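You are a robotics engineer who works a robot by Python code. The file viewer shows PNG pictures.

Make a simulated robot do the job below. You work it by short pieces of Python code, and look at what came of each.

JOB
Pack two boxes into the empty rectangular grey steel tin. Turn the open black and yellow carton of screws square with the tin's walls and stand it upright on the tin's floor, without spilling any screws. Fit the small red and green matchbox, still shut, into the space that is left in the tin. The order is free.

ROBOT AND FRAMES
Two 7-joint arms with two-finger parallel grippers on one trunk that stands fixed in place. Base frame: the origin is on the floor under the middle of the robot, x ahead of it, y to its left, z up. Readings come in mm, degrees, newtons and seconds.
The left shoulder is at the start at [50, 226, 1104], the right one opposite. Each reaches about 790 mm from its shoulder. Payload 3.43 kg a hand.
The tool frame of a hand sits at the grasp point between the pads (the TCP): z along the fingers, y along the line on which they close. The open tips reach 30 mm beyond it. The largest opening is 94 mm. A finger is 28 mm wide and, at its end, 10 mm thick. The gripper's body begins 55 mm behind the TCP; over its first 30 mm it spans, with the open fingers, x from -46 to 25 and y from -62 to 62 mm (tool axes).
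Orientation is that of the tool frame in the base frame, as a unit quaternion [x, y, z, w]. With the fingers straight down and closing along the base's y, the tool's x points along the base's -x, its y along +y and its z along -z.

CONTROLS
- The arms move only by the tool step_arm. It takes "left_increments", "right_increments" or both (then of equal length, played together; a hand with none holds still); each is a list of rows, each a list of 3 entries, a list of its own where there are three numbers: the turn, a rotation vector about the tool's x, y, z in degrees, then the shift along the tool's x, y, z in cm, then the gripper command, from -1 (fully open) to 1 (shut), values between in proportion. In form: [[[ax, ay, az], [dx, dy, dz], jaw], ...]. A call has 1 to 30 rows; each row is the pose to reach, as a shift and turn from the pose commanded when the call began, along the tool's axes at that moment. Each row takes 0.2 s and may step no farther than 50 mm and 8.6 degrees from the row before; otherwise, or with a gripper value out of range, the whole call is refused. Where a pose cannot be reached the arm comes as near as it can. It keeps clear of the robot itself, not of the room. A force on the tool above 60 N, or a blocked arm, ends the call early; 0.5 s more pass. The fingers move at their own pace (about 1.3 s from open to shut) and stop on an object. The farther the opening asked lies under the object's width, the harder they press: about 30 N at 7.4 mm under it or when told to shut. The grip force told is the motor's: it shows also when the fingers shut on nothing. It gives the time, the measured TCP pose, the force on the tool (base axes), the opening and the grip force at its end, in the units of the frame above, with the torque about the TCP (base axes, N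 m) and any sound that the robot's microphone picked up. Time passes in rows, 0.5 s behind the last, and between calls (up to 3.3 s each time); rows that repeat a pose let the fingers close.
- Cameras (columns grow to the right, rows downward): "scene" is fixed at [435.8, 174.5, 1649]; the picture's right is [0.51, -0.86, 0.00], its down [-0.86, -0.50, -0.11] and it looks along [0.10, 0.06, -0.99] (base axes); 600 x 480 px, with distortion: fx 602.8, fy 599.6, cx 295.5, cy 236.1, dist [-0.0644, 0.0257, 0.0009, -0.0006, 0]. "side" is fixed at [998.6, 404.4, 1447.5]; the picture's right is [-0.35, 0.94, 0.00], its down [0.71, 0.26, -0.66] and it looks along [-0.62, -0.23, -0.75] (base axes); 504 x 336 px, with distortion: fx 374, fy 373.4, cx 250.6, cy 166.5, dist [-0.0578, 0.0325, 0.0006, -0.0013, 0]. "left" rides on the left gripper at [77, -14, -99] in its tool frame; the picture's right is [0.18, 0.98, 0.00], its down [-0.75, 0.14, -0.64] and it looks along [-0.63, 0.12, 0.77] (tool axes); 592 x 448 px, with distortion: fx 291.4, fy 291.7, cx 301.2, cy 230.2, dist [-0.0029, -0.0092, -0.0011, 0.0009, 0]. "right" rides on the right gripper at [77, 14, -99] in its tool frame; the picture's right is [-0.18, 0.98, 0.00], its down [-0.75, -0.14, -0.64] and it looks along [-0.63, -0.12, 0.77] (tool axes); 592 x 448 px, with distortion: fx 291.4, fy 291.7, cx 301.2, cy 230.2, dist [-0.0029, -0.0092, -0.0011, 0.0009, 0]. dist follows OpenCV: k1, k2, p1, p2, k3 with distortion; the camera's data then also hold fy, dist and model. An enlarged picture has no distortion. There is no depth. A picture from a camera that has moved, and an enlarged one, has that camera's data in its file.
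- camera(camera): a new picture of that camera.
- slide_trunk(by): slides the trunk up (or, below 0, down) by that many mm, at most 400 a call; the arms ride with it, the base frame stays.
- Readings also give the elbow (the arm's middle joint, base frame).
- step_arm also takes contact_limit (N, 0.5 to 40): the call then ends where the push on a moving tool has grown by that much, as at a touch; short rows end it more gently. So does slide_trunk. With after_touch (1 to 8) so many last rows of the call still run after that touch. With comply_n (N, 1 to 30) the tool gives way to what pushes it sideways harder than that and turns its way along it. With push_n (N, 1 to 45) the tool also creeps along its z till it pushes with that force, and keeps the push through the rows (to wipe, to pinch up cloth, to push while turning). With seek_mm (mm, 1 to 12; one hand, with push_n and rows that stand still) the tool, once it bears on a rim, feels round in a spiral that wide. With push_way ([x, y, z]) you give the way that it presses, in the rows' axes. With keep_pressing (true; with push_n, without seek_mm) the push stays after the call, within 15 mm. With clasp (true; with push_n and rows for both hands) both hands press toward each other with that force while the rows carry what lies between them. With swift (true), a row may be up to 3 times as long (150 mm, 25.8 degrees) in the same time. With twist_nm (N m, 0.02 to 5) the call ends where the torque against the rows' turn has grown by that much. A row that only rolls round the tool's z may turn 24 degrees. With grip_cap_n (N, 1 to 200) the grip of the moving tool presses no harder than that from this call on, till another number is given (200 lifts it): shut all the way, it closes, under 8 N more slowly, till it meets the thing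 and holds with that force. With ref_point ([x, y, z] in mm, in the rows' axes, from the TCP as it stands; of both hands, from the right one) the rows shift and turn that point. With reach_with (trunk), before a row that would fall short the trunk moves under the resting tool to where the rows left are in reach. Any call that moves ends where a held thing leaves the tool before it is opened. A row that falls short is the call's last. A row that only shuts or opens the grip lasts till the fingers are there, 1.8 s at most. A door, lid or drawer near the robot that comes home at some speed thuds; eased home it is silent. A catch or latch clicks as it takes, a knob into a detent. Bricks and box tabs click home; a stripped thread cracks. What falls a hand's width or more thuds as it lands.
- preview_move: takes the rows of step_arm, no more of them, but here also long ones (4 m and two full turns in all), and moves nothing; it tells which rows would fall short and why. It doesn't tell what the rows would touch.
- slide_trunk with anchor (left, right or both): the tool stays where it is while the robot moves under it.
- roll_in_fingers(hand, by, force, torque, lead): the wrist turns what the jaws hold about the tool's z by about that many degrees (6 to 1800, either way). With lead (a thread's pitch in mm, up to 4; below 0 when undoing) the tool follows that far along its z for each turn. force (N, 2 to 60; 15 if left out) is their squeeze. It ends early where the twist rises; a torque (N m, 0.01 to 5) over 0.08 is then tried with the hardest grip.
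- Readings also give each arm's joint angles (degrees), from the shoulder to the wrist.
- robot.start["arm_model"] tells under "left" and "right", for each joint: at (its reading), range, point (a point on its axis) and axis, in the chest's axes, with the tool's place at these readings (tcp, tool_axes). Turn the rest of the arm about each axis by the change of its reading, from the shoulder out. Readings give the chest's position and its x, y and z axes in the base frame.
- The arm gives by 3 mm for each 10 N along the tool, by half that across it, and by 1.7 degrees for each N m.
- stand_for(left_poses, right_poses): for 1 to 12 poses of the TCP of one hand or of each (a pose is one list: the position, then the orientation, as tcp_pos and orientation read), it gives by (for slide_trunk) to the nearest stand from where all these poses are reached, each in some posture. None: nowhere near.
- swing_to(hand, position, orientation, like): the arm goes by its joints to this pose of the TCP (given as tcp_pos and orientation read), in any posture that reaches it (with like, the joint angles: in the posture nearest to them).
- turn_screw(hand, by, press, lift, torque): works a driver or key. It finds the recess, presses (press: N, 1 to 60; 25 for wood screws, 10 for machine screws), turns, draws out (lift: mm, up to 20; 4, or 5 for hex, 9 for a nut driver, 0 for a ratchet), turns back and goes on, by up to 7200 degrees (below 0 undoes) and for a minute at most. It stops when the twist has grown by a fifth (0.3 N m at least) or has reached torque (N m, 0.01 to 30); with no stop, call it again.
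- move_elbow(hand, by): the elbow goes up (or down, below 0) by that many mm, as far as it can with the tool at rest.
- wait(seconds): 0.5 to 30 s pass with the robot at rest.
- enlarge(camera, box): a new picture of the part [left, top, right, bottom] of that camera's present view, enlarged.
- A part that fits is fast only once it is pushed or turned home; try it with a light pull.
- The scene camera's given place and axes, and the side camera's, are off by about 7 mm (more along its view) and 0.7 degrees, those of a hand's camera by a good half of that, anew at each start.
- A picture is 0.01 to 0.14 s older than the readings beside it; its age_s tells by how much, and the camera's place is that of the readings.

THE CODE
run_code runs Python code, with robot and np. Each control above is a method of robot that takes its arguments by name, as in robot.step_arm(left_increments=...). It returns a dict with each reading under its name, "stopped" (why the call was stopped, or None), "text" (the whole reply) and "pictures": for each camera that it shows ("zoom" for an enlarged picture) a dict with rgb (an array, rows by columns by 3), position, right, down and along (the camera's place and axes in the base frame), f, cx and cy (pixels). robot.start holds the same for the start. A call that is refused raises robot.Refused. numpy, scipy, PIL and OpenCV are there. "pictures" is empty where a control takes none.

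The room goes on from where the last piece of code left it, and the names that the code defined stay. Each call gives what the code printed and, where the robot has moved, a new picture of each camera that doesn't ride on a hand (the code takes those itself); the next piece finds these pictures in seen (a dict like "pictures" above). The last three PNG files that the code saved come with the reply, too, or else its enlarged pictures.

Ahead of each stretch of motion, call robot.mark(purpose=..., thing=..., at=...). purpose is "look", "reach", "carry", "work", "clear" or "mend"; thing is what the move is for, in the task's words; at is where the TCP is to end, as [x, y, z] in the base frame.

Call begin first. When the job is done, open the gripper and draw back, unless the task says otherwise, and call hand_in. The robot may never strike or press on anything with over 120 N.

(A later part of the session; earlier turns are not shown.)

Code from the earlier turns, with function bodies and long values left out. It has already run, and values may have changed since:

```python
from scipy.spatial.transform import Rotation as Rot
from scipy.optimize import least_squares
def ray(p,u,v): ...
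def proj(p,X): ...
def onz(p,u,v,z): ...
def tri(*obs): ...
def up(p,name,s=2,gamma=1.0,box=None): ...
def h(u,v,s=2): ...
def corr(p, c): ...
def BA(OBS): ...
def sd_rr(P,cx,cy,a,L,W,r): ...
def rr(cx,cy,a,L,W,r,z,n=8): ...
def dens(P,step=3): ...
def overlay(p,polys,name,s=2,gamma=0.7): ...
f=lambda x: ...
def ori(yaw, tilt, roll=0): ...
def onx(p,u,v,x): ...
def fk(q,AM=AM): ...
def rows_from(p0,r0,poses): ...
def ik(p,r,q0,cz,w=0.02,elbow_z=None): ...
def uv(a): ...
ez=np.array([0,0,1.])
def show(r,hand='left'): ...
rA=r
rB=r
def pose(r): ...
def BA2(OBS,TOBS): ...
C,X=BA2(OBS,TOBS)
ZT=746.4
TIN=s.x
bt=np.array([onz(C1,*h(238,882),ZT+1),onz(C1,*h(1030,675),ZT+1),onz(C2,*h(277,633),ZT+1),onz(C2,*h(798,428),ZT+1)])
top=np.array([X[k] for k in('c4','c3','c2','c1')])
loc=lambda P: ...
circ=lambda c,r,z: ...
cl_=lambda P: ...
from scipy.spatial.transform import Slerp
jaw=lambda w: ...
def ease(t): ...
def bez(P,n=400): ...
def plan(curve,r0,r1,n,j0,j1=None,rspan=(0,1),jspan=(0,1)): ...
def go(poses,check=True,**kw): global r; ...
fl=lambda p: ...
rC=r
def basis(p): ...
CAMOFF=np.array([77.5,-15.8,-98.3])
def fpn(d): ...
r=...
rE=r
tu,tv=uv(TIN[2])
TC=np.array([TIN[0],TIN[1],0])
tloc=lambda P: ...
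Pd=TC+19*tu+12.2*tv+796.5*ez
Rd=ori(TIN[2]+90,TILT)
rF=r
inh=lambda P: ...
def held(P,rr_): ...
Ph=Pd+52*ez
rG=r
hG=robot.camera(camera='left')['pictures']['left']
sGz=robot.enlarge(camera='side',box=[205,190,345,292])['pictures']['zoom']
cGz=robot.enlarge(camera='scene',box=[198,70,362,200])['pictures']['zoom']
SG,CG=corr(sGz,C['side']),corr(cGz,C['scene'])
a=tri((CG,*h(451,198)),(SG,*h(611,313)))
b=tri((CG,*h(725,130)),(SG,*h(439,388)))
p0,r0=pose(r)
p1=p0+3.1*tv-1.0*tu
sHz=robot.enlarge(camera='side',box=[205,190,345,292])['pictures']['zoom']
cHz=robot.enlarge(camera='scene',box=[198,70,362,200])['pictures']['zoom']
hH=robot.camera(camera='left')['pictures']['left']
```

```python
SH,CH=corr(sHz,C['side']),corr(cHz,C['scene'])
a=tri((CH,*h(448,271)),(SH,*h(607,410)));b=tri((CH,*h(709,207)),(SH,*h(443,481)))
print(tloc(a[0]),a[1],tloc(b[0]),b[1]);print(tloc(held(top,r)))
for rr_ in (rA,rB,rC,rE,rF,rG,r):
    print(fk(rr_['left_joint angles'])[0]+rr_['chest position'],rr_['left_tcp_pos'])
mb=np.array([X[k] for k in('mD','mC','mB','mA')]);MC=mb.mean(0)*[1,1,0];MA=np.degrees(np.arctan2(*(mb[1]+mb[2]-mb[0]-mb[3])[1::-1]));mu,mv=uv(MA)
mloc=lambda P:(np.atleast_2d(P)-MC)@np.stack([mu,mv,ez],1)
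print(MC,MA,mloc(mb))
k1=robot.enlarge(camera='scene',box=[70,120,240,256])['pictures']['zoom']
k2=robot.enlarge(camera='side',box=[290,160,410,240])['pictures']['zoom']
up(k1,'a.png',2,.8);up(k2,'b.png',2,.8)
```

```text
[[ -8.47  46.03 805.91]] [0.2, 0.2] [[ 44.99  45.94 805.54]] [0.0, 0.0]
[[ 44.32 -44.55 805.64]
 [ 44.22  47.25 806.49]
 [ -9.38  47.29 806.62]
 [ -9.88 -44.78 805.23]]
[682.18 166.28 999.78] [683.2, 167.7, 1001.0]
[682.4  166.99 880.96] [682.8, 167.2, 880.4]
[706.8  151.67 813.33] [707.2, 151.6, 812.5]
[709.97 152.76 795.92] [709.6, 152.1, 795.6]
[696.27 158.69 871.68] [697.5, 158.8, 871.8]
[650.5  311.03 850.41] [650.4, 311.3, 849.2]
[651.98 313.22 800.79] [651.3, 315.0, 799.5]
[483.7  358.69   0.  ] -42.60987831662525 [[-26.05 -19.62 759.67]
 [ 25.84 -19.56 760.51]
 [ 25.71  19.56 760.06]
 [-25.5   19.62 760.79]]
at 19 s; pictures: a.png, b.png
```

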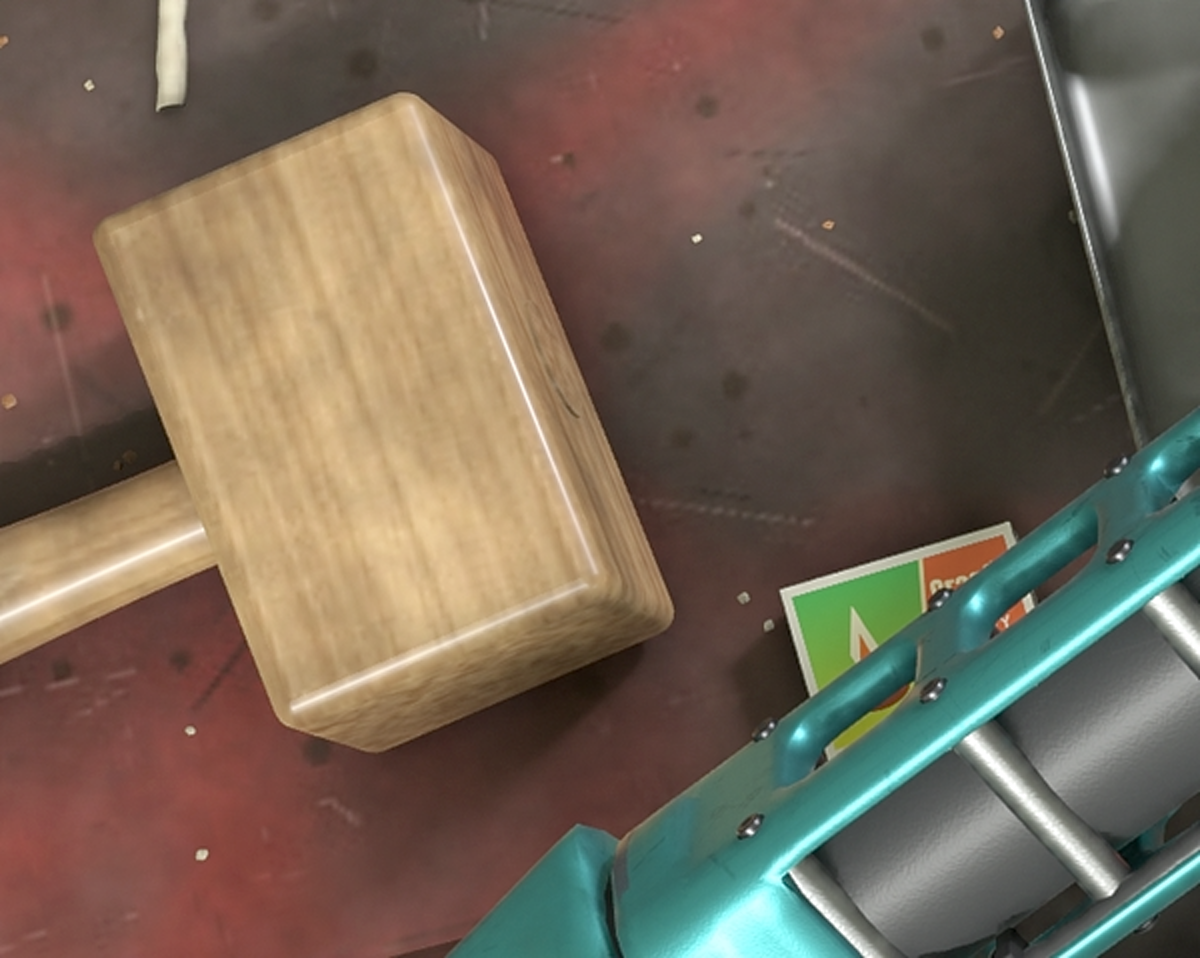

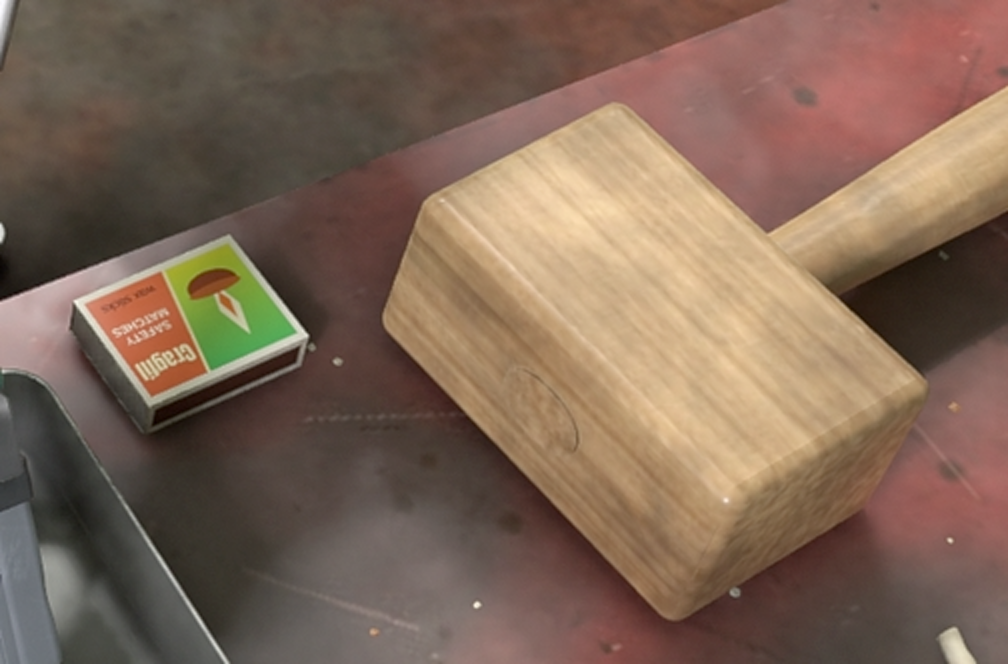

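```python
K1,K2=corr(k1,C['scene']),corr(k2,C['side'])
print('mallet top corner',mloc(tri((K1,*h(597,580)),(K2,*h(432,200)))[0]),'bottom',mloc(onz(K1,*h(674,620),ZT+3)))
robot.mark(purpose='clear',thing='carton of screws',at=fl(pose(r)[0]+60*ez))
p0,r0=pose(r)
go([(p0-1.5*ez,r0,1.0),(p0-1.8*ez,r0,jaw(77)),(p0-1.8*ez,r0,jaw(77))],check=False)
print(r['text'][-200:])
sIz=robot.enlarge(camera='side',box=[205,190,345,292])['pictures']['zoom']
cIz=robot.enlarge(camera='scene',box=[198,70,362,200])['pictures']['zoom']
hI=robot.camera(camera='left')['pictures']['left']
up(hI,'a.png',2,.7);overlay(corr(sIz,C['side']),[rr(*TIN)],'b.png');overlay(corr(cIz,C['scene']),[rr(*TIN)],'c.png')
Rm=ori(MA+90,0);Pm=MC+(ZT+33.5)*ez
Rm2=ori(TIN[2],0);Pm2=TC-43.5*tu+(ZT+35.5)*ez
p0,r0=pose(r)
print(robot.preview_move(left_increments=rows_from(p0,r0,[(p0+60*ez,r0,0),(Pm+75*ez,Rm,0),(Pm,Rm,0),(Pm+70*ez,Rm,0),(Pm2+70*ez,Rm2,0),(Pm2,Rm2,0)]))['text'])
```

```text
mallet top corner [[-54.7   22.54 807.2 ]] bottom [[-51.11  22.36 749.4 ]]
stopped: None | t 19.6
  tcp_pos [650.9, 314.7, 797.3]
  orientation [-0.369, 0.887, 0.107, 0.258]
  force [0.1, 0.5, 0.0]
  moment [0.05, 0.01, -0.01]
  opening 76.8
  grasp_force 0.0
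  joint angles [68.5, 27.1, -51.6, 63.0, 29.1, -92.3, 66.0]
  elbow [310.8, 349.9, 894.9]
  chest [0.7, -0.5, 985.3] [-12.0, 255.0]
  err [-0.4 -0.3 -0.4] [-0.01  0.03 -0.04]
ints allow a turn about the tool's z of: [250.0, -150.0]
trunk travel left (down, up): [-12.0, 255.0]
chest position: [0.7, -0.5, 985.3]
chest axes: [[1.0, 0.0, 0.0], [0.0, 1.0, 0.0], [0.0, 0.0, 1.0]]
every row is in reach
at 20 s; pictures: scene, side, a.png, b.png, c.png
```

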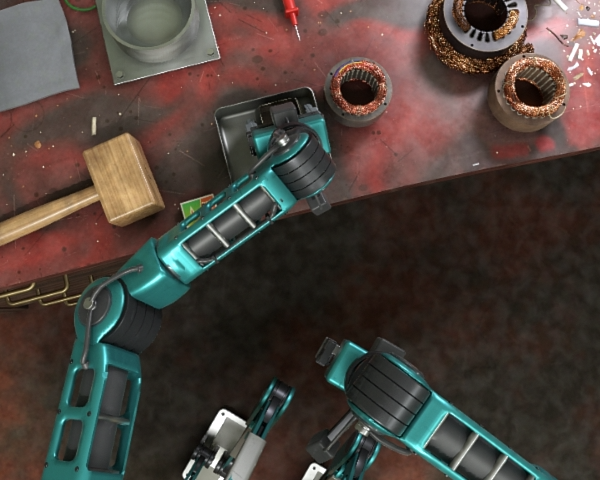

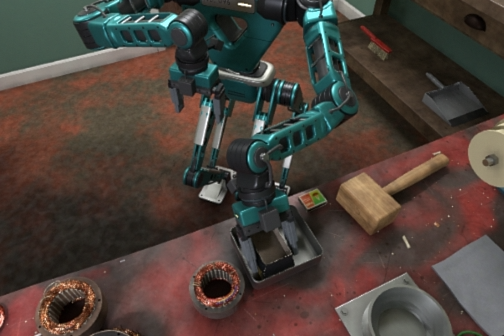

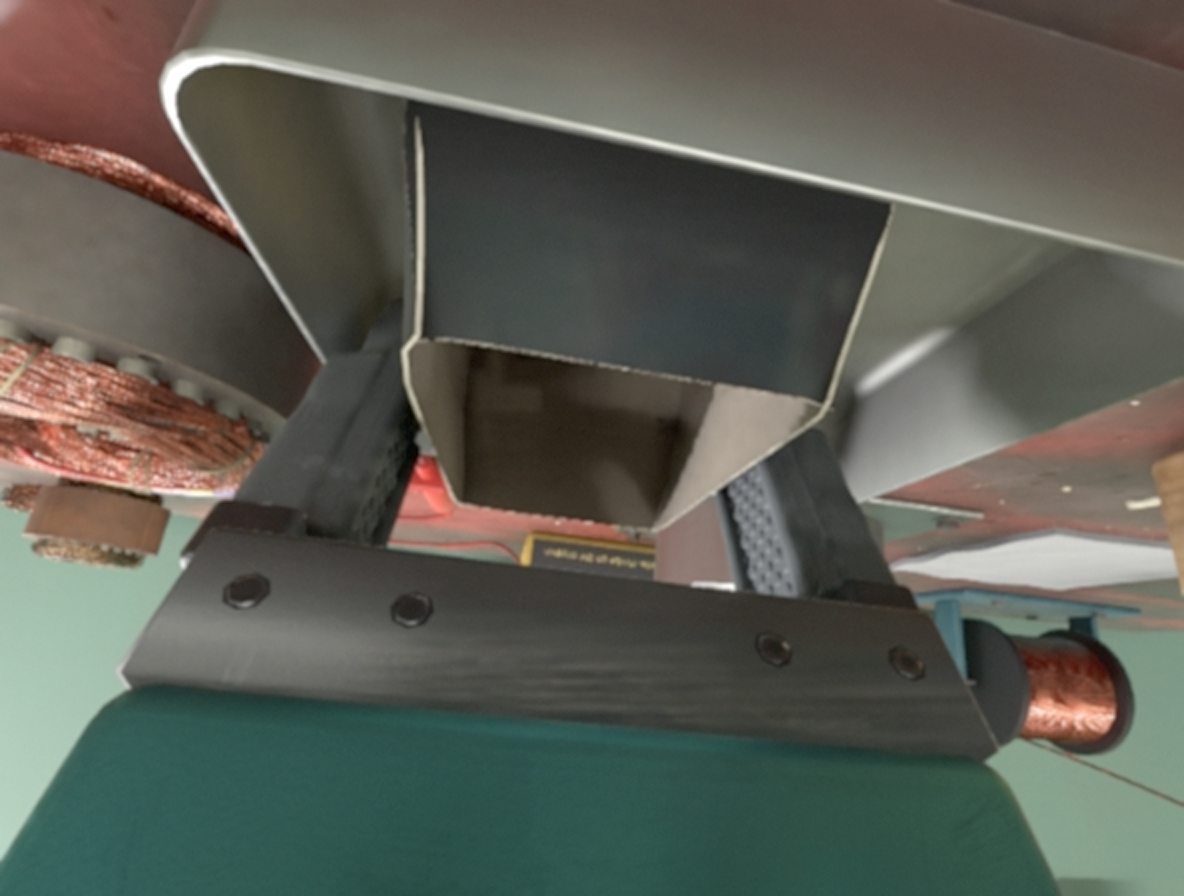

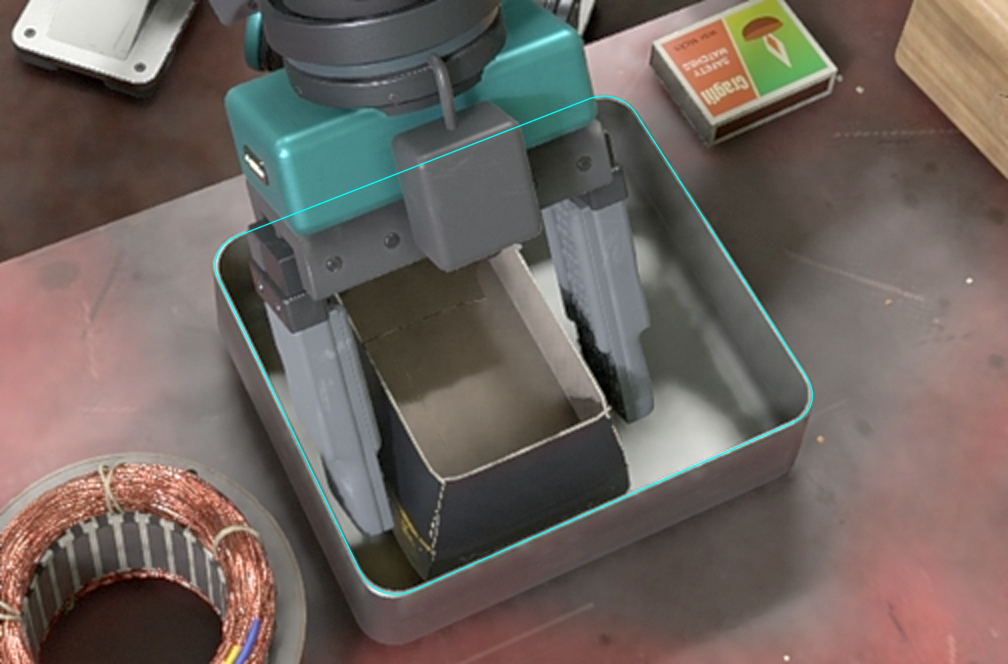

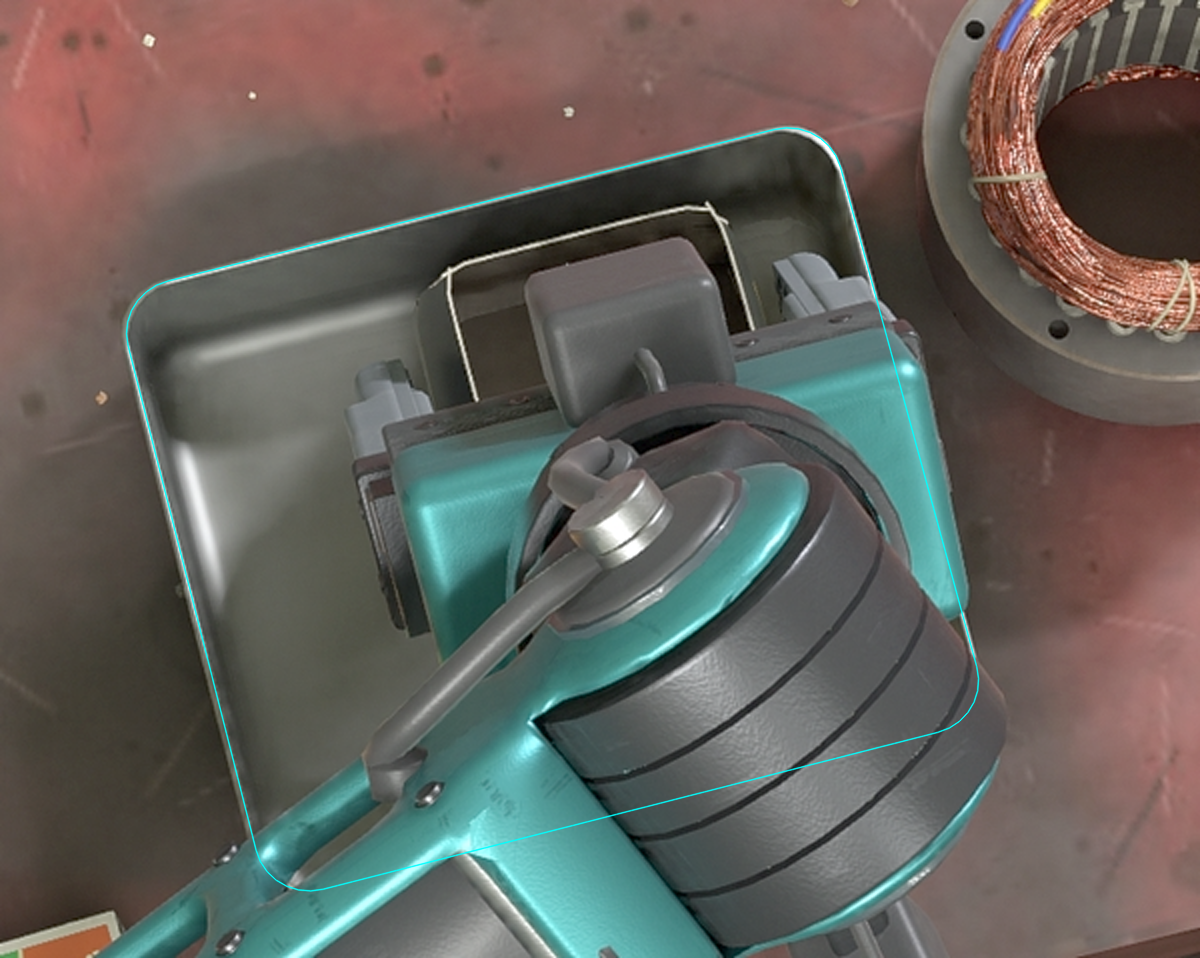

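```python
p0,r0=pose(r)
go(plan(bez([p0,p0+45*ez,p0+62*ez-8*tv]),r0,r0,5,jaw(77)))
robot.mark(purpose='reach',thing='matchbox',at=fl(Pm))
p0,r0=pose(r)
ps=plan(bez([p0,p0+12*ez-50*tu-28*tv,Pm+95*ez,Pm+28*ez]),r0,Rm,11,jaw(77),jaw(62),rspan=(0,.9),jspan=(.15,.5))
for p,q,j in ps:print(tloc(p),round((1-j)*47,1))
go(ps)
rJ=r;print(mloc(r['left_tcp_pos']))
hJz=robot.enlarge(camera='left',box=[170,50,450,262])['pictures']['zoom']
sJz=robot.enlarge(camera='side',box=[262,150,367,220])['pictures']['zoom']
overlay(corr(hJz,C['left']),[cl_(mb)],'a.png');overlay(corr(sJz,C['side']),[cl_(mb)],'b.png')
```

```text
preview: every row is in reach
stopped: None | t 21.0
  tcp_pos [644.0, 308.1, 859.1]
  orientation [-0.369, 0.887, 0.107, 0.258]
  force [0.1, 0.0, 1.1]
  moment [-0.02, 0.0, -0.03]
  opening 76.8
  grasp_force 0.2
  joint angles [73.6, 27.0, -49.6, 65.6, 30.1, -99.7, 64.1]
  elbow [320.4, 348.2, 919.6]
  chest [0.7, -0.5, 985.3] [-12.0, 255.0]
  err [-1.26 -0.93 -0.2 ] [ 0. -0.  0.]
[[ 13.36   1.36 860.01]] 77.0
[[  2.43  -4.62 862.14]] 75.6
[[-14.09 -13.46 864.47]] 71.7
[[-34.72 -24.28 865.94]] 67.8
[[-57.84 -36.21 865.49]] 63.9
[[-81.59 -48.31 861.96]] 62.0
[[-103.67  -59.45  854.02]] 62.0
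[[-120.72  -67.99  840.78]] 62.0
[[-129.55  -72.39  824.84]] 62.0
[[-131.85  -73.53  812.51]] 62.0
[[-132.02  -73.61  807.9 ]] 62.0
preview: every row is in reach
stopped: None | t 23.4
  tcp_pos [484.2, 360.5, 806.3]
  orientation [-0.401, 0.916, 0.001, 0.001]
  force [-0.1, -0.3, 0.3]
  moment [0.03, -0.02, -0.01]
  opening 61.1
  grasp_force 0.1
  joint angles [69.6, 57.3, -58.6, 88.8, 78.5, -103.5, 74.2]
  elbow [220.7, 472.6, 932.6]
  chest [0.0, 0.1, 984.9] [-12.0, 255.0]
  err [ 0.5   1.81 -1.6 ] [ 0.15 -0.06 -0.11]
[[ -0.86   1.67 806.3 ]]
at 23 s; pictures: scene, side, a.png, b.png
```

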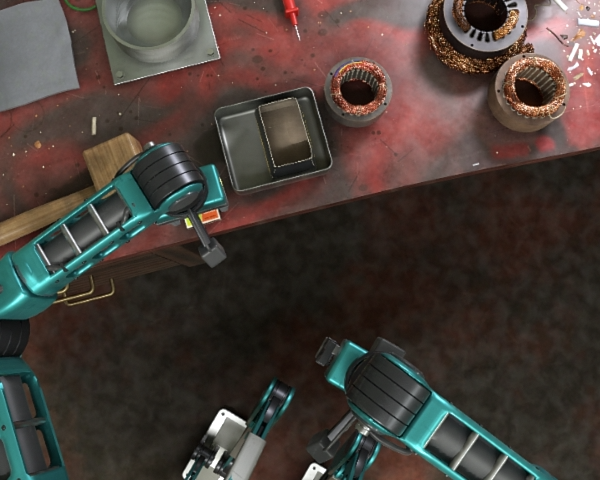

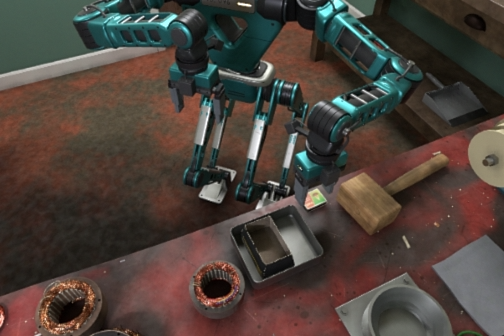

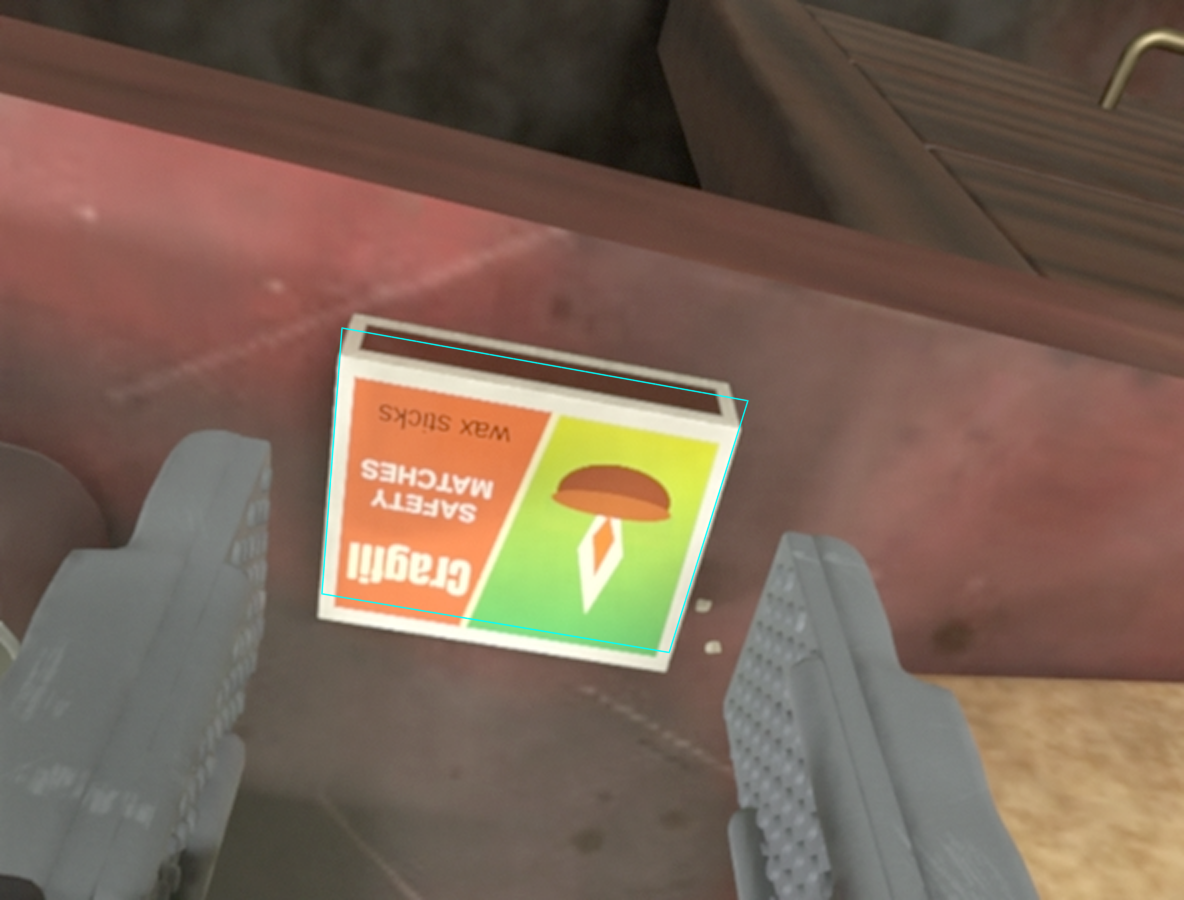

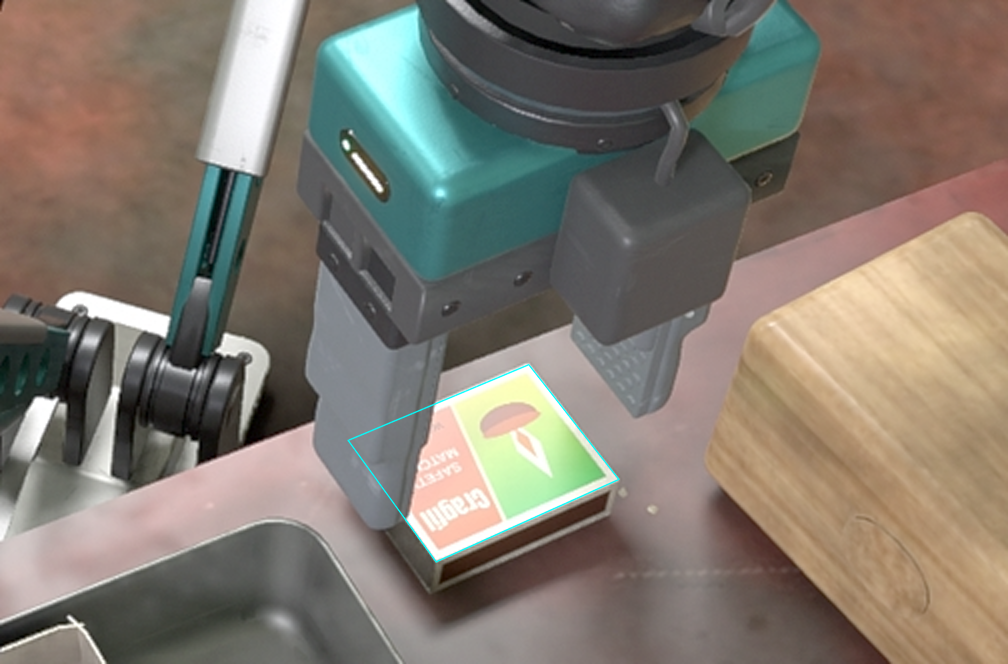

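```python
HD=corr(hJz,C['left'])
pp={'mC':(341,354),'mD':(741,424),'mA':(666,672),'mB':(318,617),'mCb':(352,314),'mDb':(729,381),'cr1':(713,647),'cr2':(703,605)}
s=least_squares(fpn,np.zeros(3));print(s.x,s.fun)
P,Rr=pose(rJ);Pe=hJz['position']+s.x-Rr.apply(CAMOFF);print('TCP from picture',mloc(Pe),'reading',mloc(P),'fk',mloc(fk(r['left_joint angles'])[0]+r['chest position']),'cam',mloc(hJz['position']-Rr.apply(CAMOFF)))
q=dict(HD);q['position']=HD['position']+s.x
print('tips px',(proj(q,Pe+Rr.apply([[12.7,-31.9,30.2],[12.7,31.9,30.2]]))+.5)*2-.5)
SJ=corr(sJz,C['side']);print('side tip px',(proj(SJ,Pe+Rr.apply([-12.7,31.9,30.2]))+.5)*2-.5,'seen (637,418)')
n1=robot.enlarge(camera='scene',box=[198,78,352,200])['pictures']['zoom']
n2=robot.enlarge(camera='side',box=[210,200,348,292])['pictures']['zoom']
overlay(corr(n1,C['scene']),[rr(*TIN)],'a.png');overlay(corr(n2,C['side']),[rr(*TIN)],'b.png')
```

```text
[-1.87 -1.9  -1.44] [-1.75 -0.62  0.55  0.07 -0.81 -0.02  0.05 -1.44  1.68  0.11  0.13  1.23
  0.34  0.43 -0.11  0.32]
TCP from picture [[ -0.76  -0.52 805.58]] reading [[ -0.86   1.67 806.3 ]] fk [[  0.95   1.16 807.39]] cam [[ -0.67   2.14 807.02]]
tips px [[271.04 445.72]
 [794.08 537.73]]
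side tip px [[635.34 409.17]] seen (637,418)
at 23 s; pictures: a.png, b.png
```

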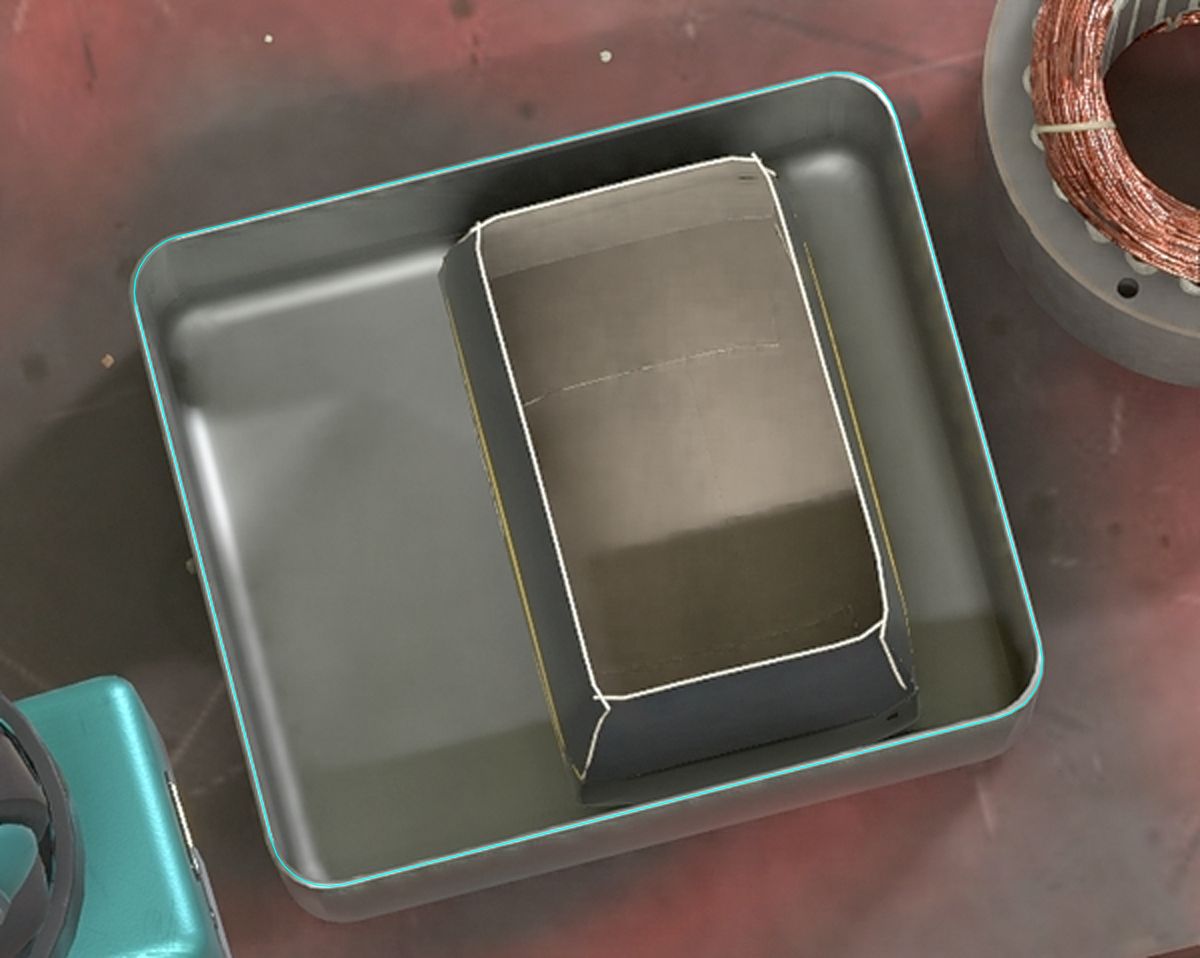

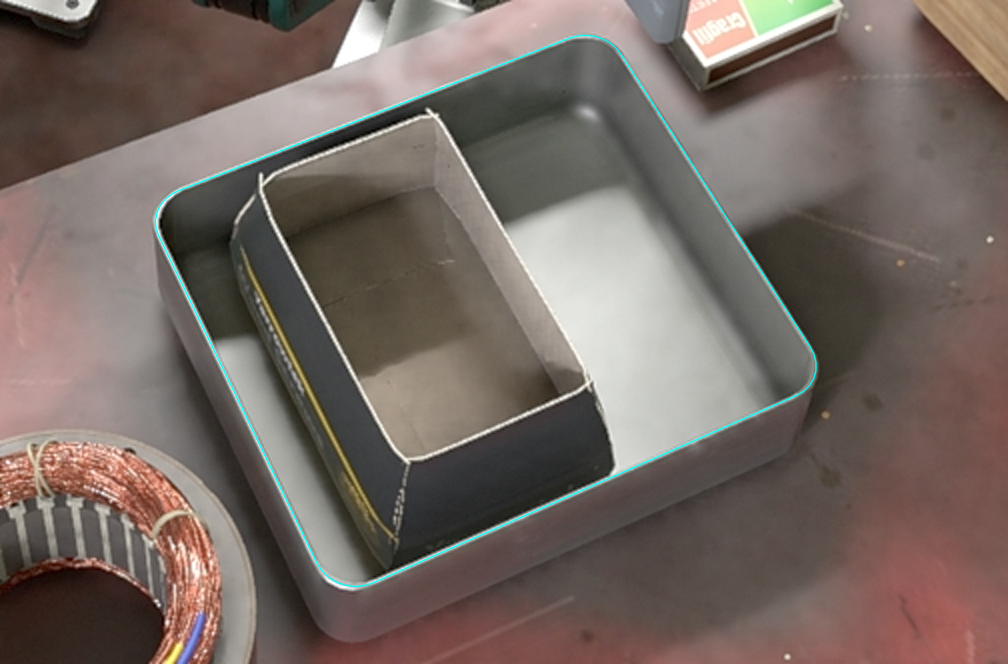

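```python
N1,N2=corr(n1,C['scene']),corr(n2,C['side'])
ct=np.array([tri((N1,*h(*a)),(N2,*h(*b)))[0] for a,b in [((479,226),(588,385)),((757,158),(408,462)),((882,628),(261,182)),((601,697),(432,115))]])
print(tloc(ct),'side wall',tloc(onz(N1,*h(503,520),776)))
p0,r0=pose(r)
p1=p0+0.5*mu-0.5*mv-26*ez
go(plan(bez([p0,p1]),r0,Rm,5,jaw(62)),contact_limit=5)
if r['stopped'] is None:
    r=robot.step_arm(left_increments=[[[0,0,0],[0,0,0],1.0]],grip_cap_n=6);show(r)
rK=r;print(mloc(r['left_tcp_pos']))
hKz=robot.enlarge(camera='left',box=[170,80,450,292])['pictures']['zoom']
sKz=robot.enlarge(camera='side',box=[262,160,367,230])['pictures']['zoom']
up(hKz,'a.png',2,.9);overlay(corr(sKz,C['side']),[cl_(mb)],'b.png')
```

```text
[[ -8.13  46.17 805.06]
 [ 45.13  45.96 805.17]
 [ 45.17 -46.8  805.39]
 [ -8.24 -46.5  805.75]] side wall [[-17.16  -1.42 776.  ]]
preview: every row is in reach
stopped: None | t 25.0
  tcp_pos [485.0, 358.5, 781.9]
  orientation [-0.401, 0.916, 0.001, 0.001]
  force [-0.4, 0.3, -0.6]
  moment [0.02, 0.03, -0.01]
  opening 61.1
  grasp_force 0.1
  joint angles [66.6, 57.4, -59.2, 88.9, 77.1, -100.3, 74.1]
  elbow [214.9, 472.5, 925.8]
  chest [0.0, 0.1, 984.9] [-12.0, 255.0]
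  err [ 0.77 -1.29  1.6 ] [ 0.15 -0.06 -0.11]
stopped: None | t 26.7
  tcp_pos [485.3, 358.3, 781.8]
  orientation [-0.404, 0.915, -0.003, 0.0]
  force [-0.6, 0.1, 0.9]
  moment [0.03, -0.01, -0.03]
  opening 50.9
  grasp_force 5.9
  joint angles [66.4, 57.4, -59.0, 88.7, 77.4, -100.1, 74.4]
  elbow [214.9, 472.5, 925.8]
  chest [0.0, 0.1, 984.9] [-12.0, 255.0]
[[  1.44   0.79 781.8 ]]
at 27 s; pictures: scene, side, a.png, b.png
```

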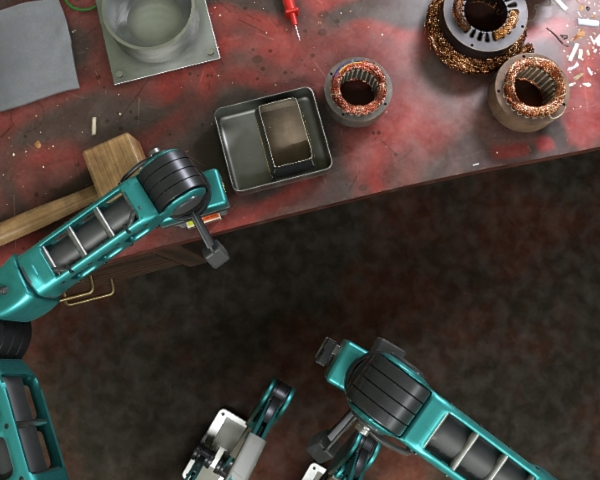

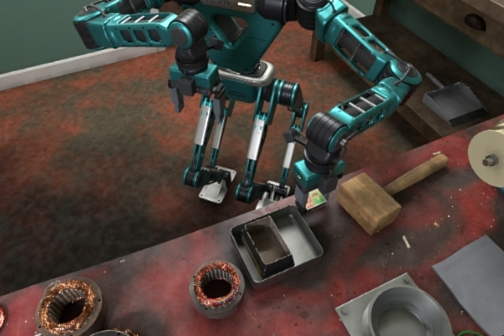

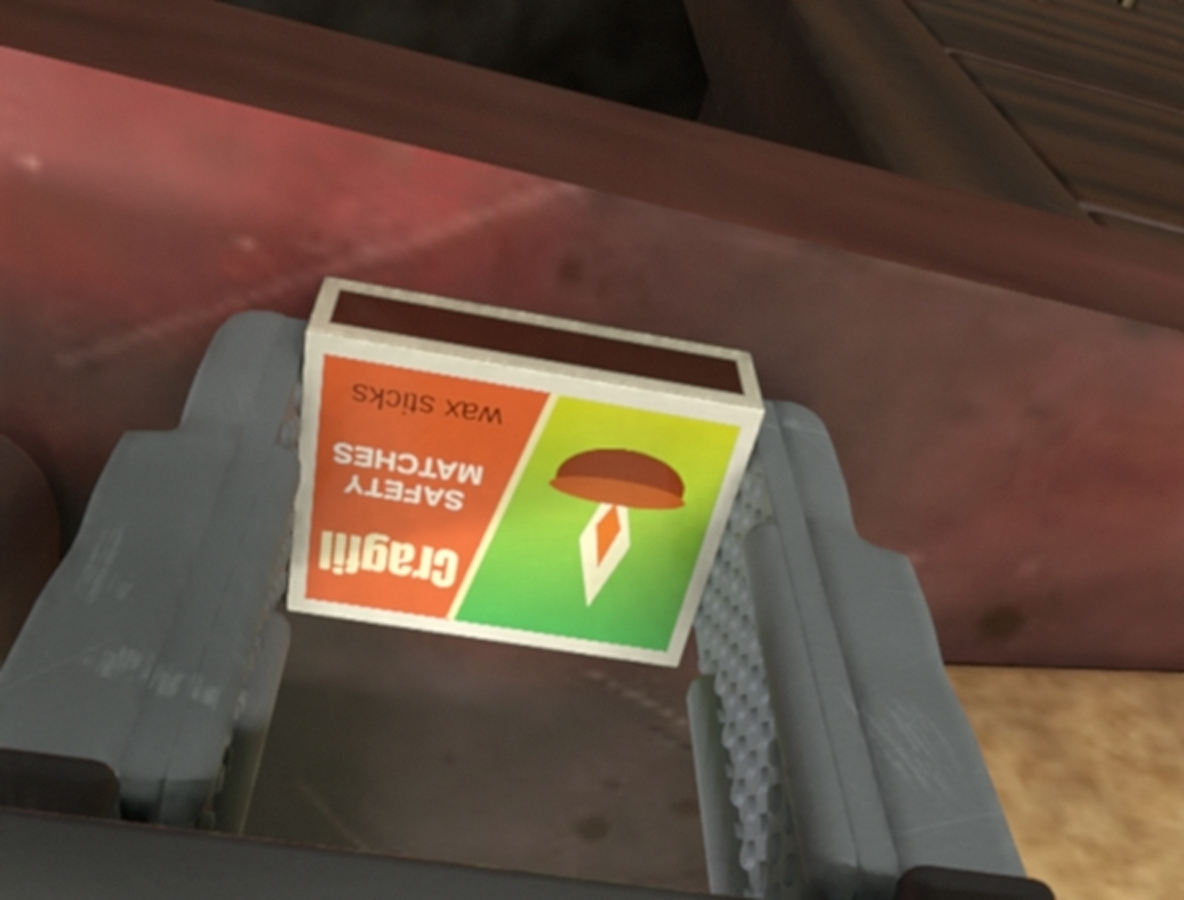

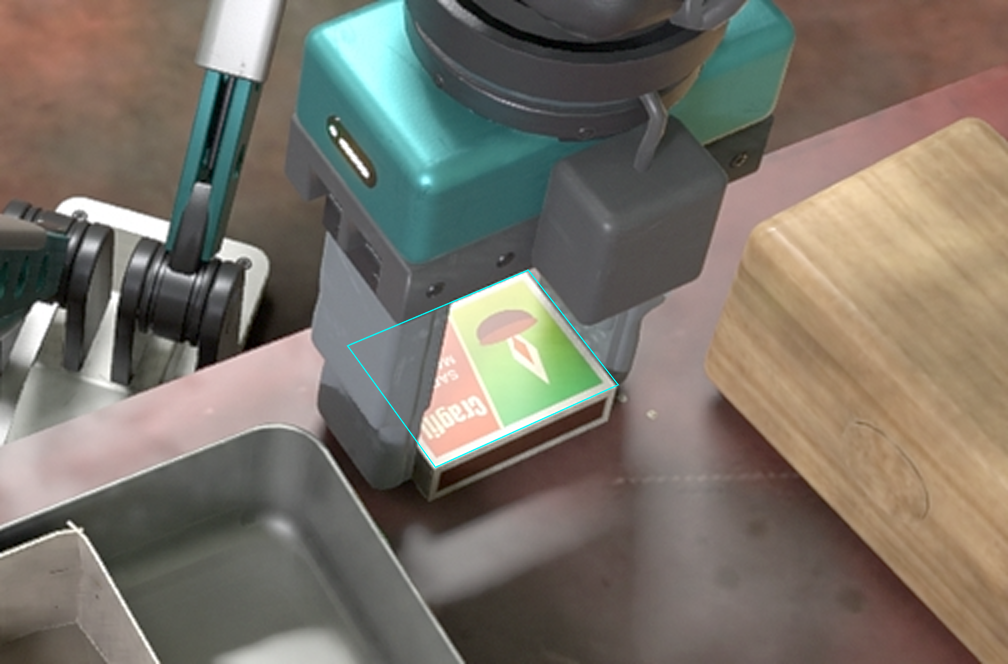

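```python
Pm2=TC-43.5*tu+784.5*ez
robot.mark(purpose='carry',thing='matchbox',at=fl(Pm2))
p0,r0=pose(r)
ps=plan(bez([p0,p0+85*ez,p0+115*ez,Pm2+110*ez,Pm2+85*ez,Pm2+48*ez]),r0,Rm2,22,1.0)
# even turn between the rise and the descent, eased at both ends
w=np.array([0,0,0,0,.35,.7,1,1,1,1,1,1,1,1,1,1,.7,.35,0,0,0,0]);w=np.cumsum(w)/w.sum()
sl=Slerp([0,1],Rot.concatenate([r0,Rm2]));ps=[(p,sl(min(1,k)),j) for (p,q,j),k in zip(ps,w)]
for (p,q,j),k in zip(ps,w):print(tloc(p),round(k*92))
go(ps)
rL=r;print(tloc(r['left_tcp_pos']))
hLz=robot.enlarge(camera='left',box=[120,20,500,308])['pictures']['zoom']
sLz=robot.enlarge(camera='side',box=[210,185,348,277])['pictures']['zoom']
PE,RE=pose(rK);mb2=mb+1.0*mu
up(hLz,'a.png',2,.8);overlay(corr(sLz,C['side']),[cl_(held(mb2,r)),rr(*TIN)],'b.png');print(tloc(held(mb2,r)))
```

```text
[[-130.61  -72.76  783.11]] 0
[[-130.61  -72.76  786.89]] 0
[[-130.59  -72.75  792.87]] 0
[[-130.52  -72.69  800.83]] 0
[[-130.29  -72.5   810.5 ]] 3
[[-129.68  -71.99  821.63]] 8
[[-128.3   -70.83  833.88]] 16
[[-125.5   -68.5   846.73]] 23
[[-120.46  -64.29  859.17]] 31
[[-112.71  -57.81  869.64]] 38
[[-102.8   -49.54  876.88]] 46
[[-91.83 -40.37 880.78]] 54
[[-80.67 -31.05 881.75]] 61
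[[-69.93 -22.08 880.13]] 69
[[-60.2  -13.95 875.98]] 76
[[-52.25  -7.31 869.27]] 84
[[-46.99  -2.92 860.54]] 89
[[-44.51  -0.84 851.45]] 92
[[-43.69  -0.16 843.57]] 92
[[-43.52  -0.02 837.59]] 92
[[-43.5   -0.   833.81]] 92
[[-43.5   0.  832.5]] 92
preview: every row is in reach
stopped: None | t 31.4
  tcp_pos [598.7, 349.6, 832.3]
  orientation [0.382, 0.924, 0.0, -0.001]
  force [0.2, 0.4, 0.8]
  moment [0.02, -0.01, 0.0]
  opening 51.0
  grasp_force 6.1
  joint angles [86.7, 34.5, -71.6, 46.4, 76.5, -100.1, -34.5]
  elbow [308.5, 381.2, 975.0]
  chest [0.1, 0.1, 984.8] [-12.0, 255.0]
  err [ 0.32  1.14 -0.2 ] [ 0.04  0.11 -0.08]
[[-44.07   1.04 832.3 ]]
[[-64.32  27.75 810.29]
 [-64.56 -24.14 810.88]
 [-25.44 -24.24 810.45]
 [-25.09  26.97 811.42]]
at 31 s; pictures: scene, side, a.png, b.png
```

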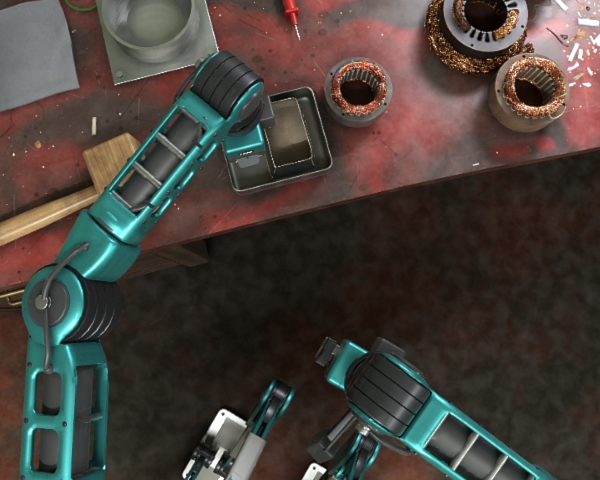

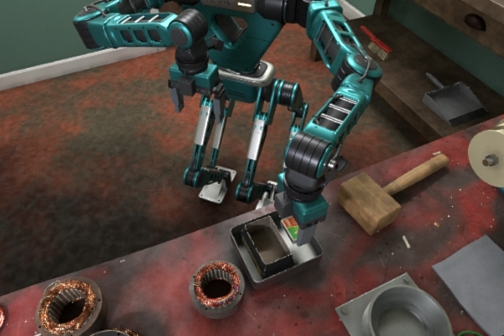

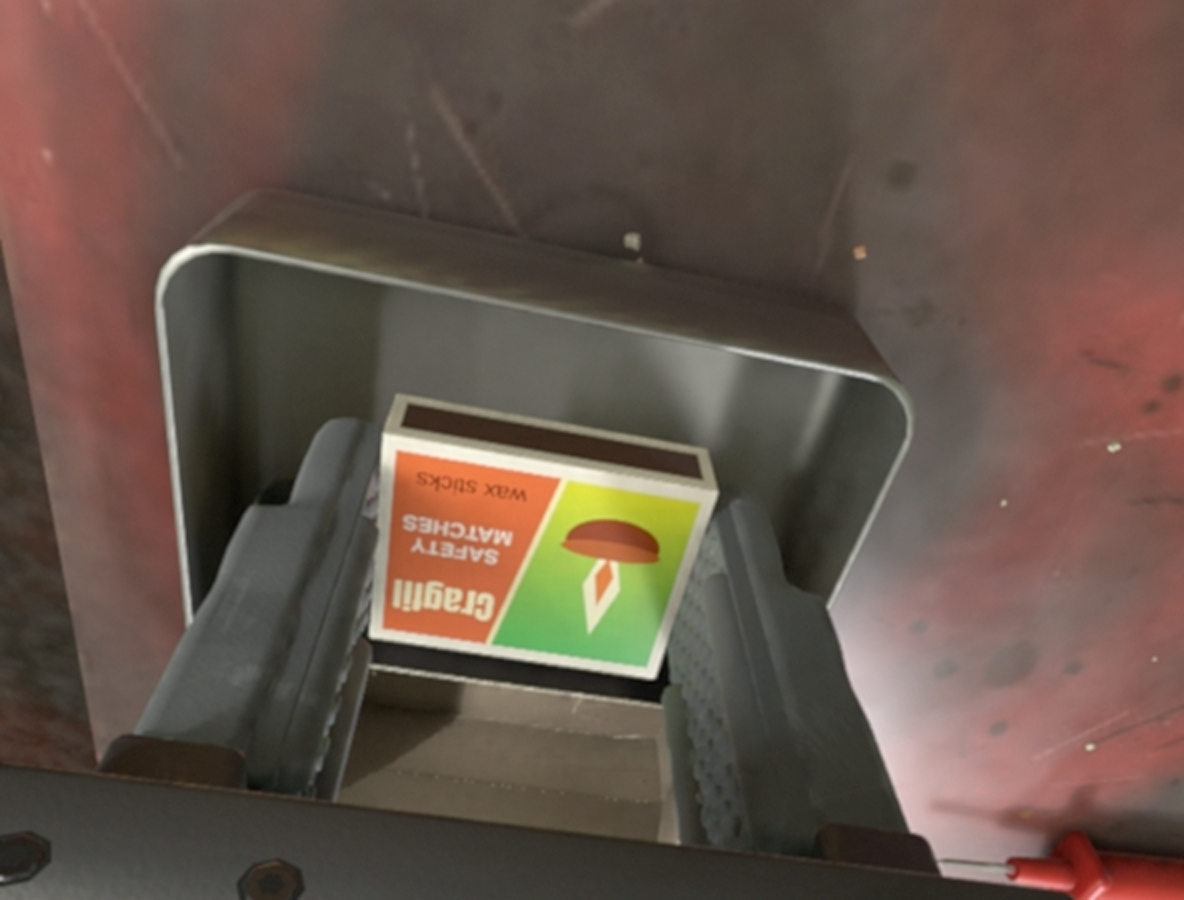

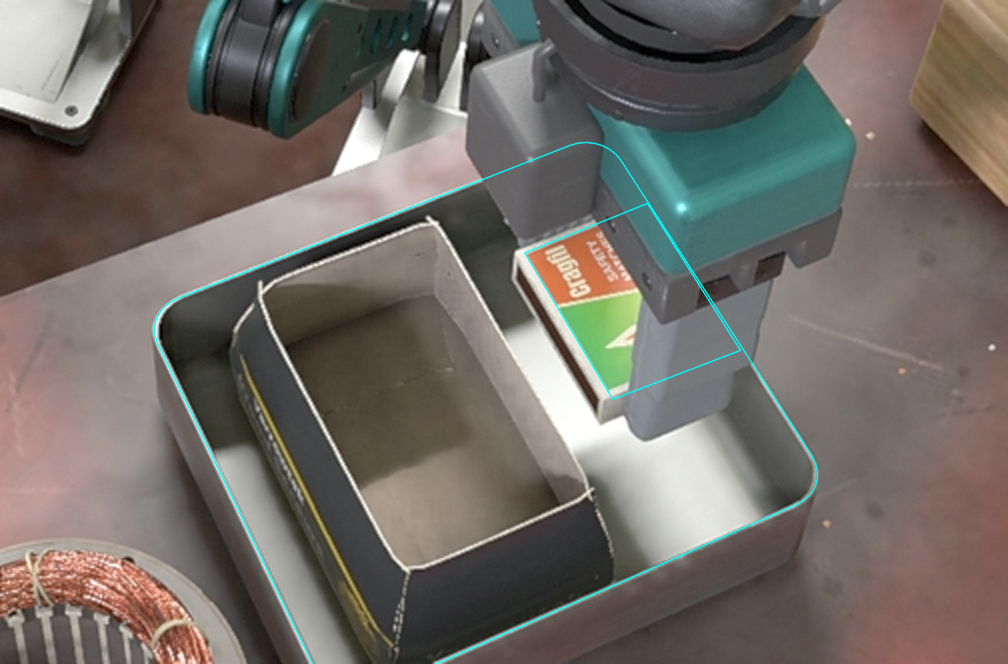

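```python
p0,r0=pose(r)
go(plan(bez([p0,p0-0.7*tu-51*ez]),r0,Rm2,11,1.0),contact_limit=3)
print(tloc(r['left_tcp_pos']))
hMz=robot.enlarge(camera='left',box=[120,20,500,308])['pictures']['zoom']
sMz=robot.enlarge(camera='side',box=[210,195,348,287])['pictures']['zoom']
up(hMz,'a.png',2,.8);overlay(corr(sMz,C['side']),[cl_(ct),rr(*TIN)],'b.png')
```

```text
preview: every row is in reach
stopped: stopped in row 11 (left hand): the force on the tool changed by as much as was asked; the commanded pose now lies on the row's line, as far along as the tool got | t 34.4
  tcp_pos [597.8, 349.2, 784.5]
  orientation [0.381, 0.924, -0.001, -0.001]
  force [0.1, -0.3, 1.1]
  moment [0.0, 0.01, 0.0]
  opening 51.0
  grasp_force 6.3
  joint angles [82.7, 35.5, -74.3, 47.9, 77.9, -94.5, -33.7]
  elbow [307.3, 384.5, 959.1]
  chest [0.0, 0.1, 984.7] [-12.0, 255.0]
  err [-0.4  -0.89  3.2 ] [-0.06  0.15  0.03]
[[-44.43   0.12 784.5 ]]
at 34 s; pictures: scene, side, a.png, b.png
```

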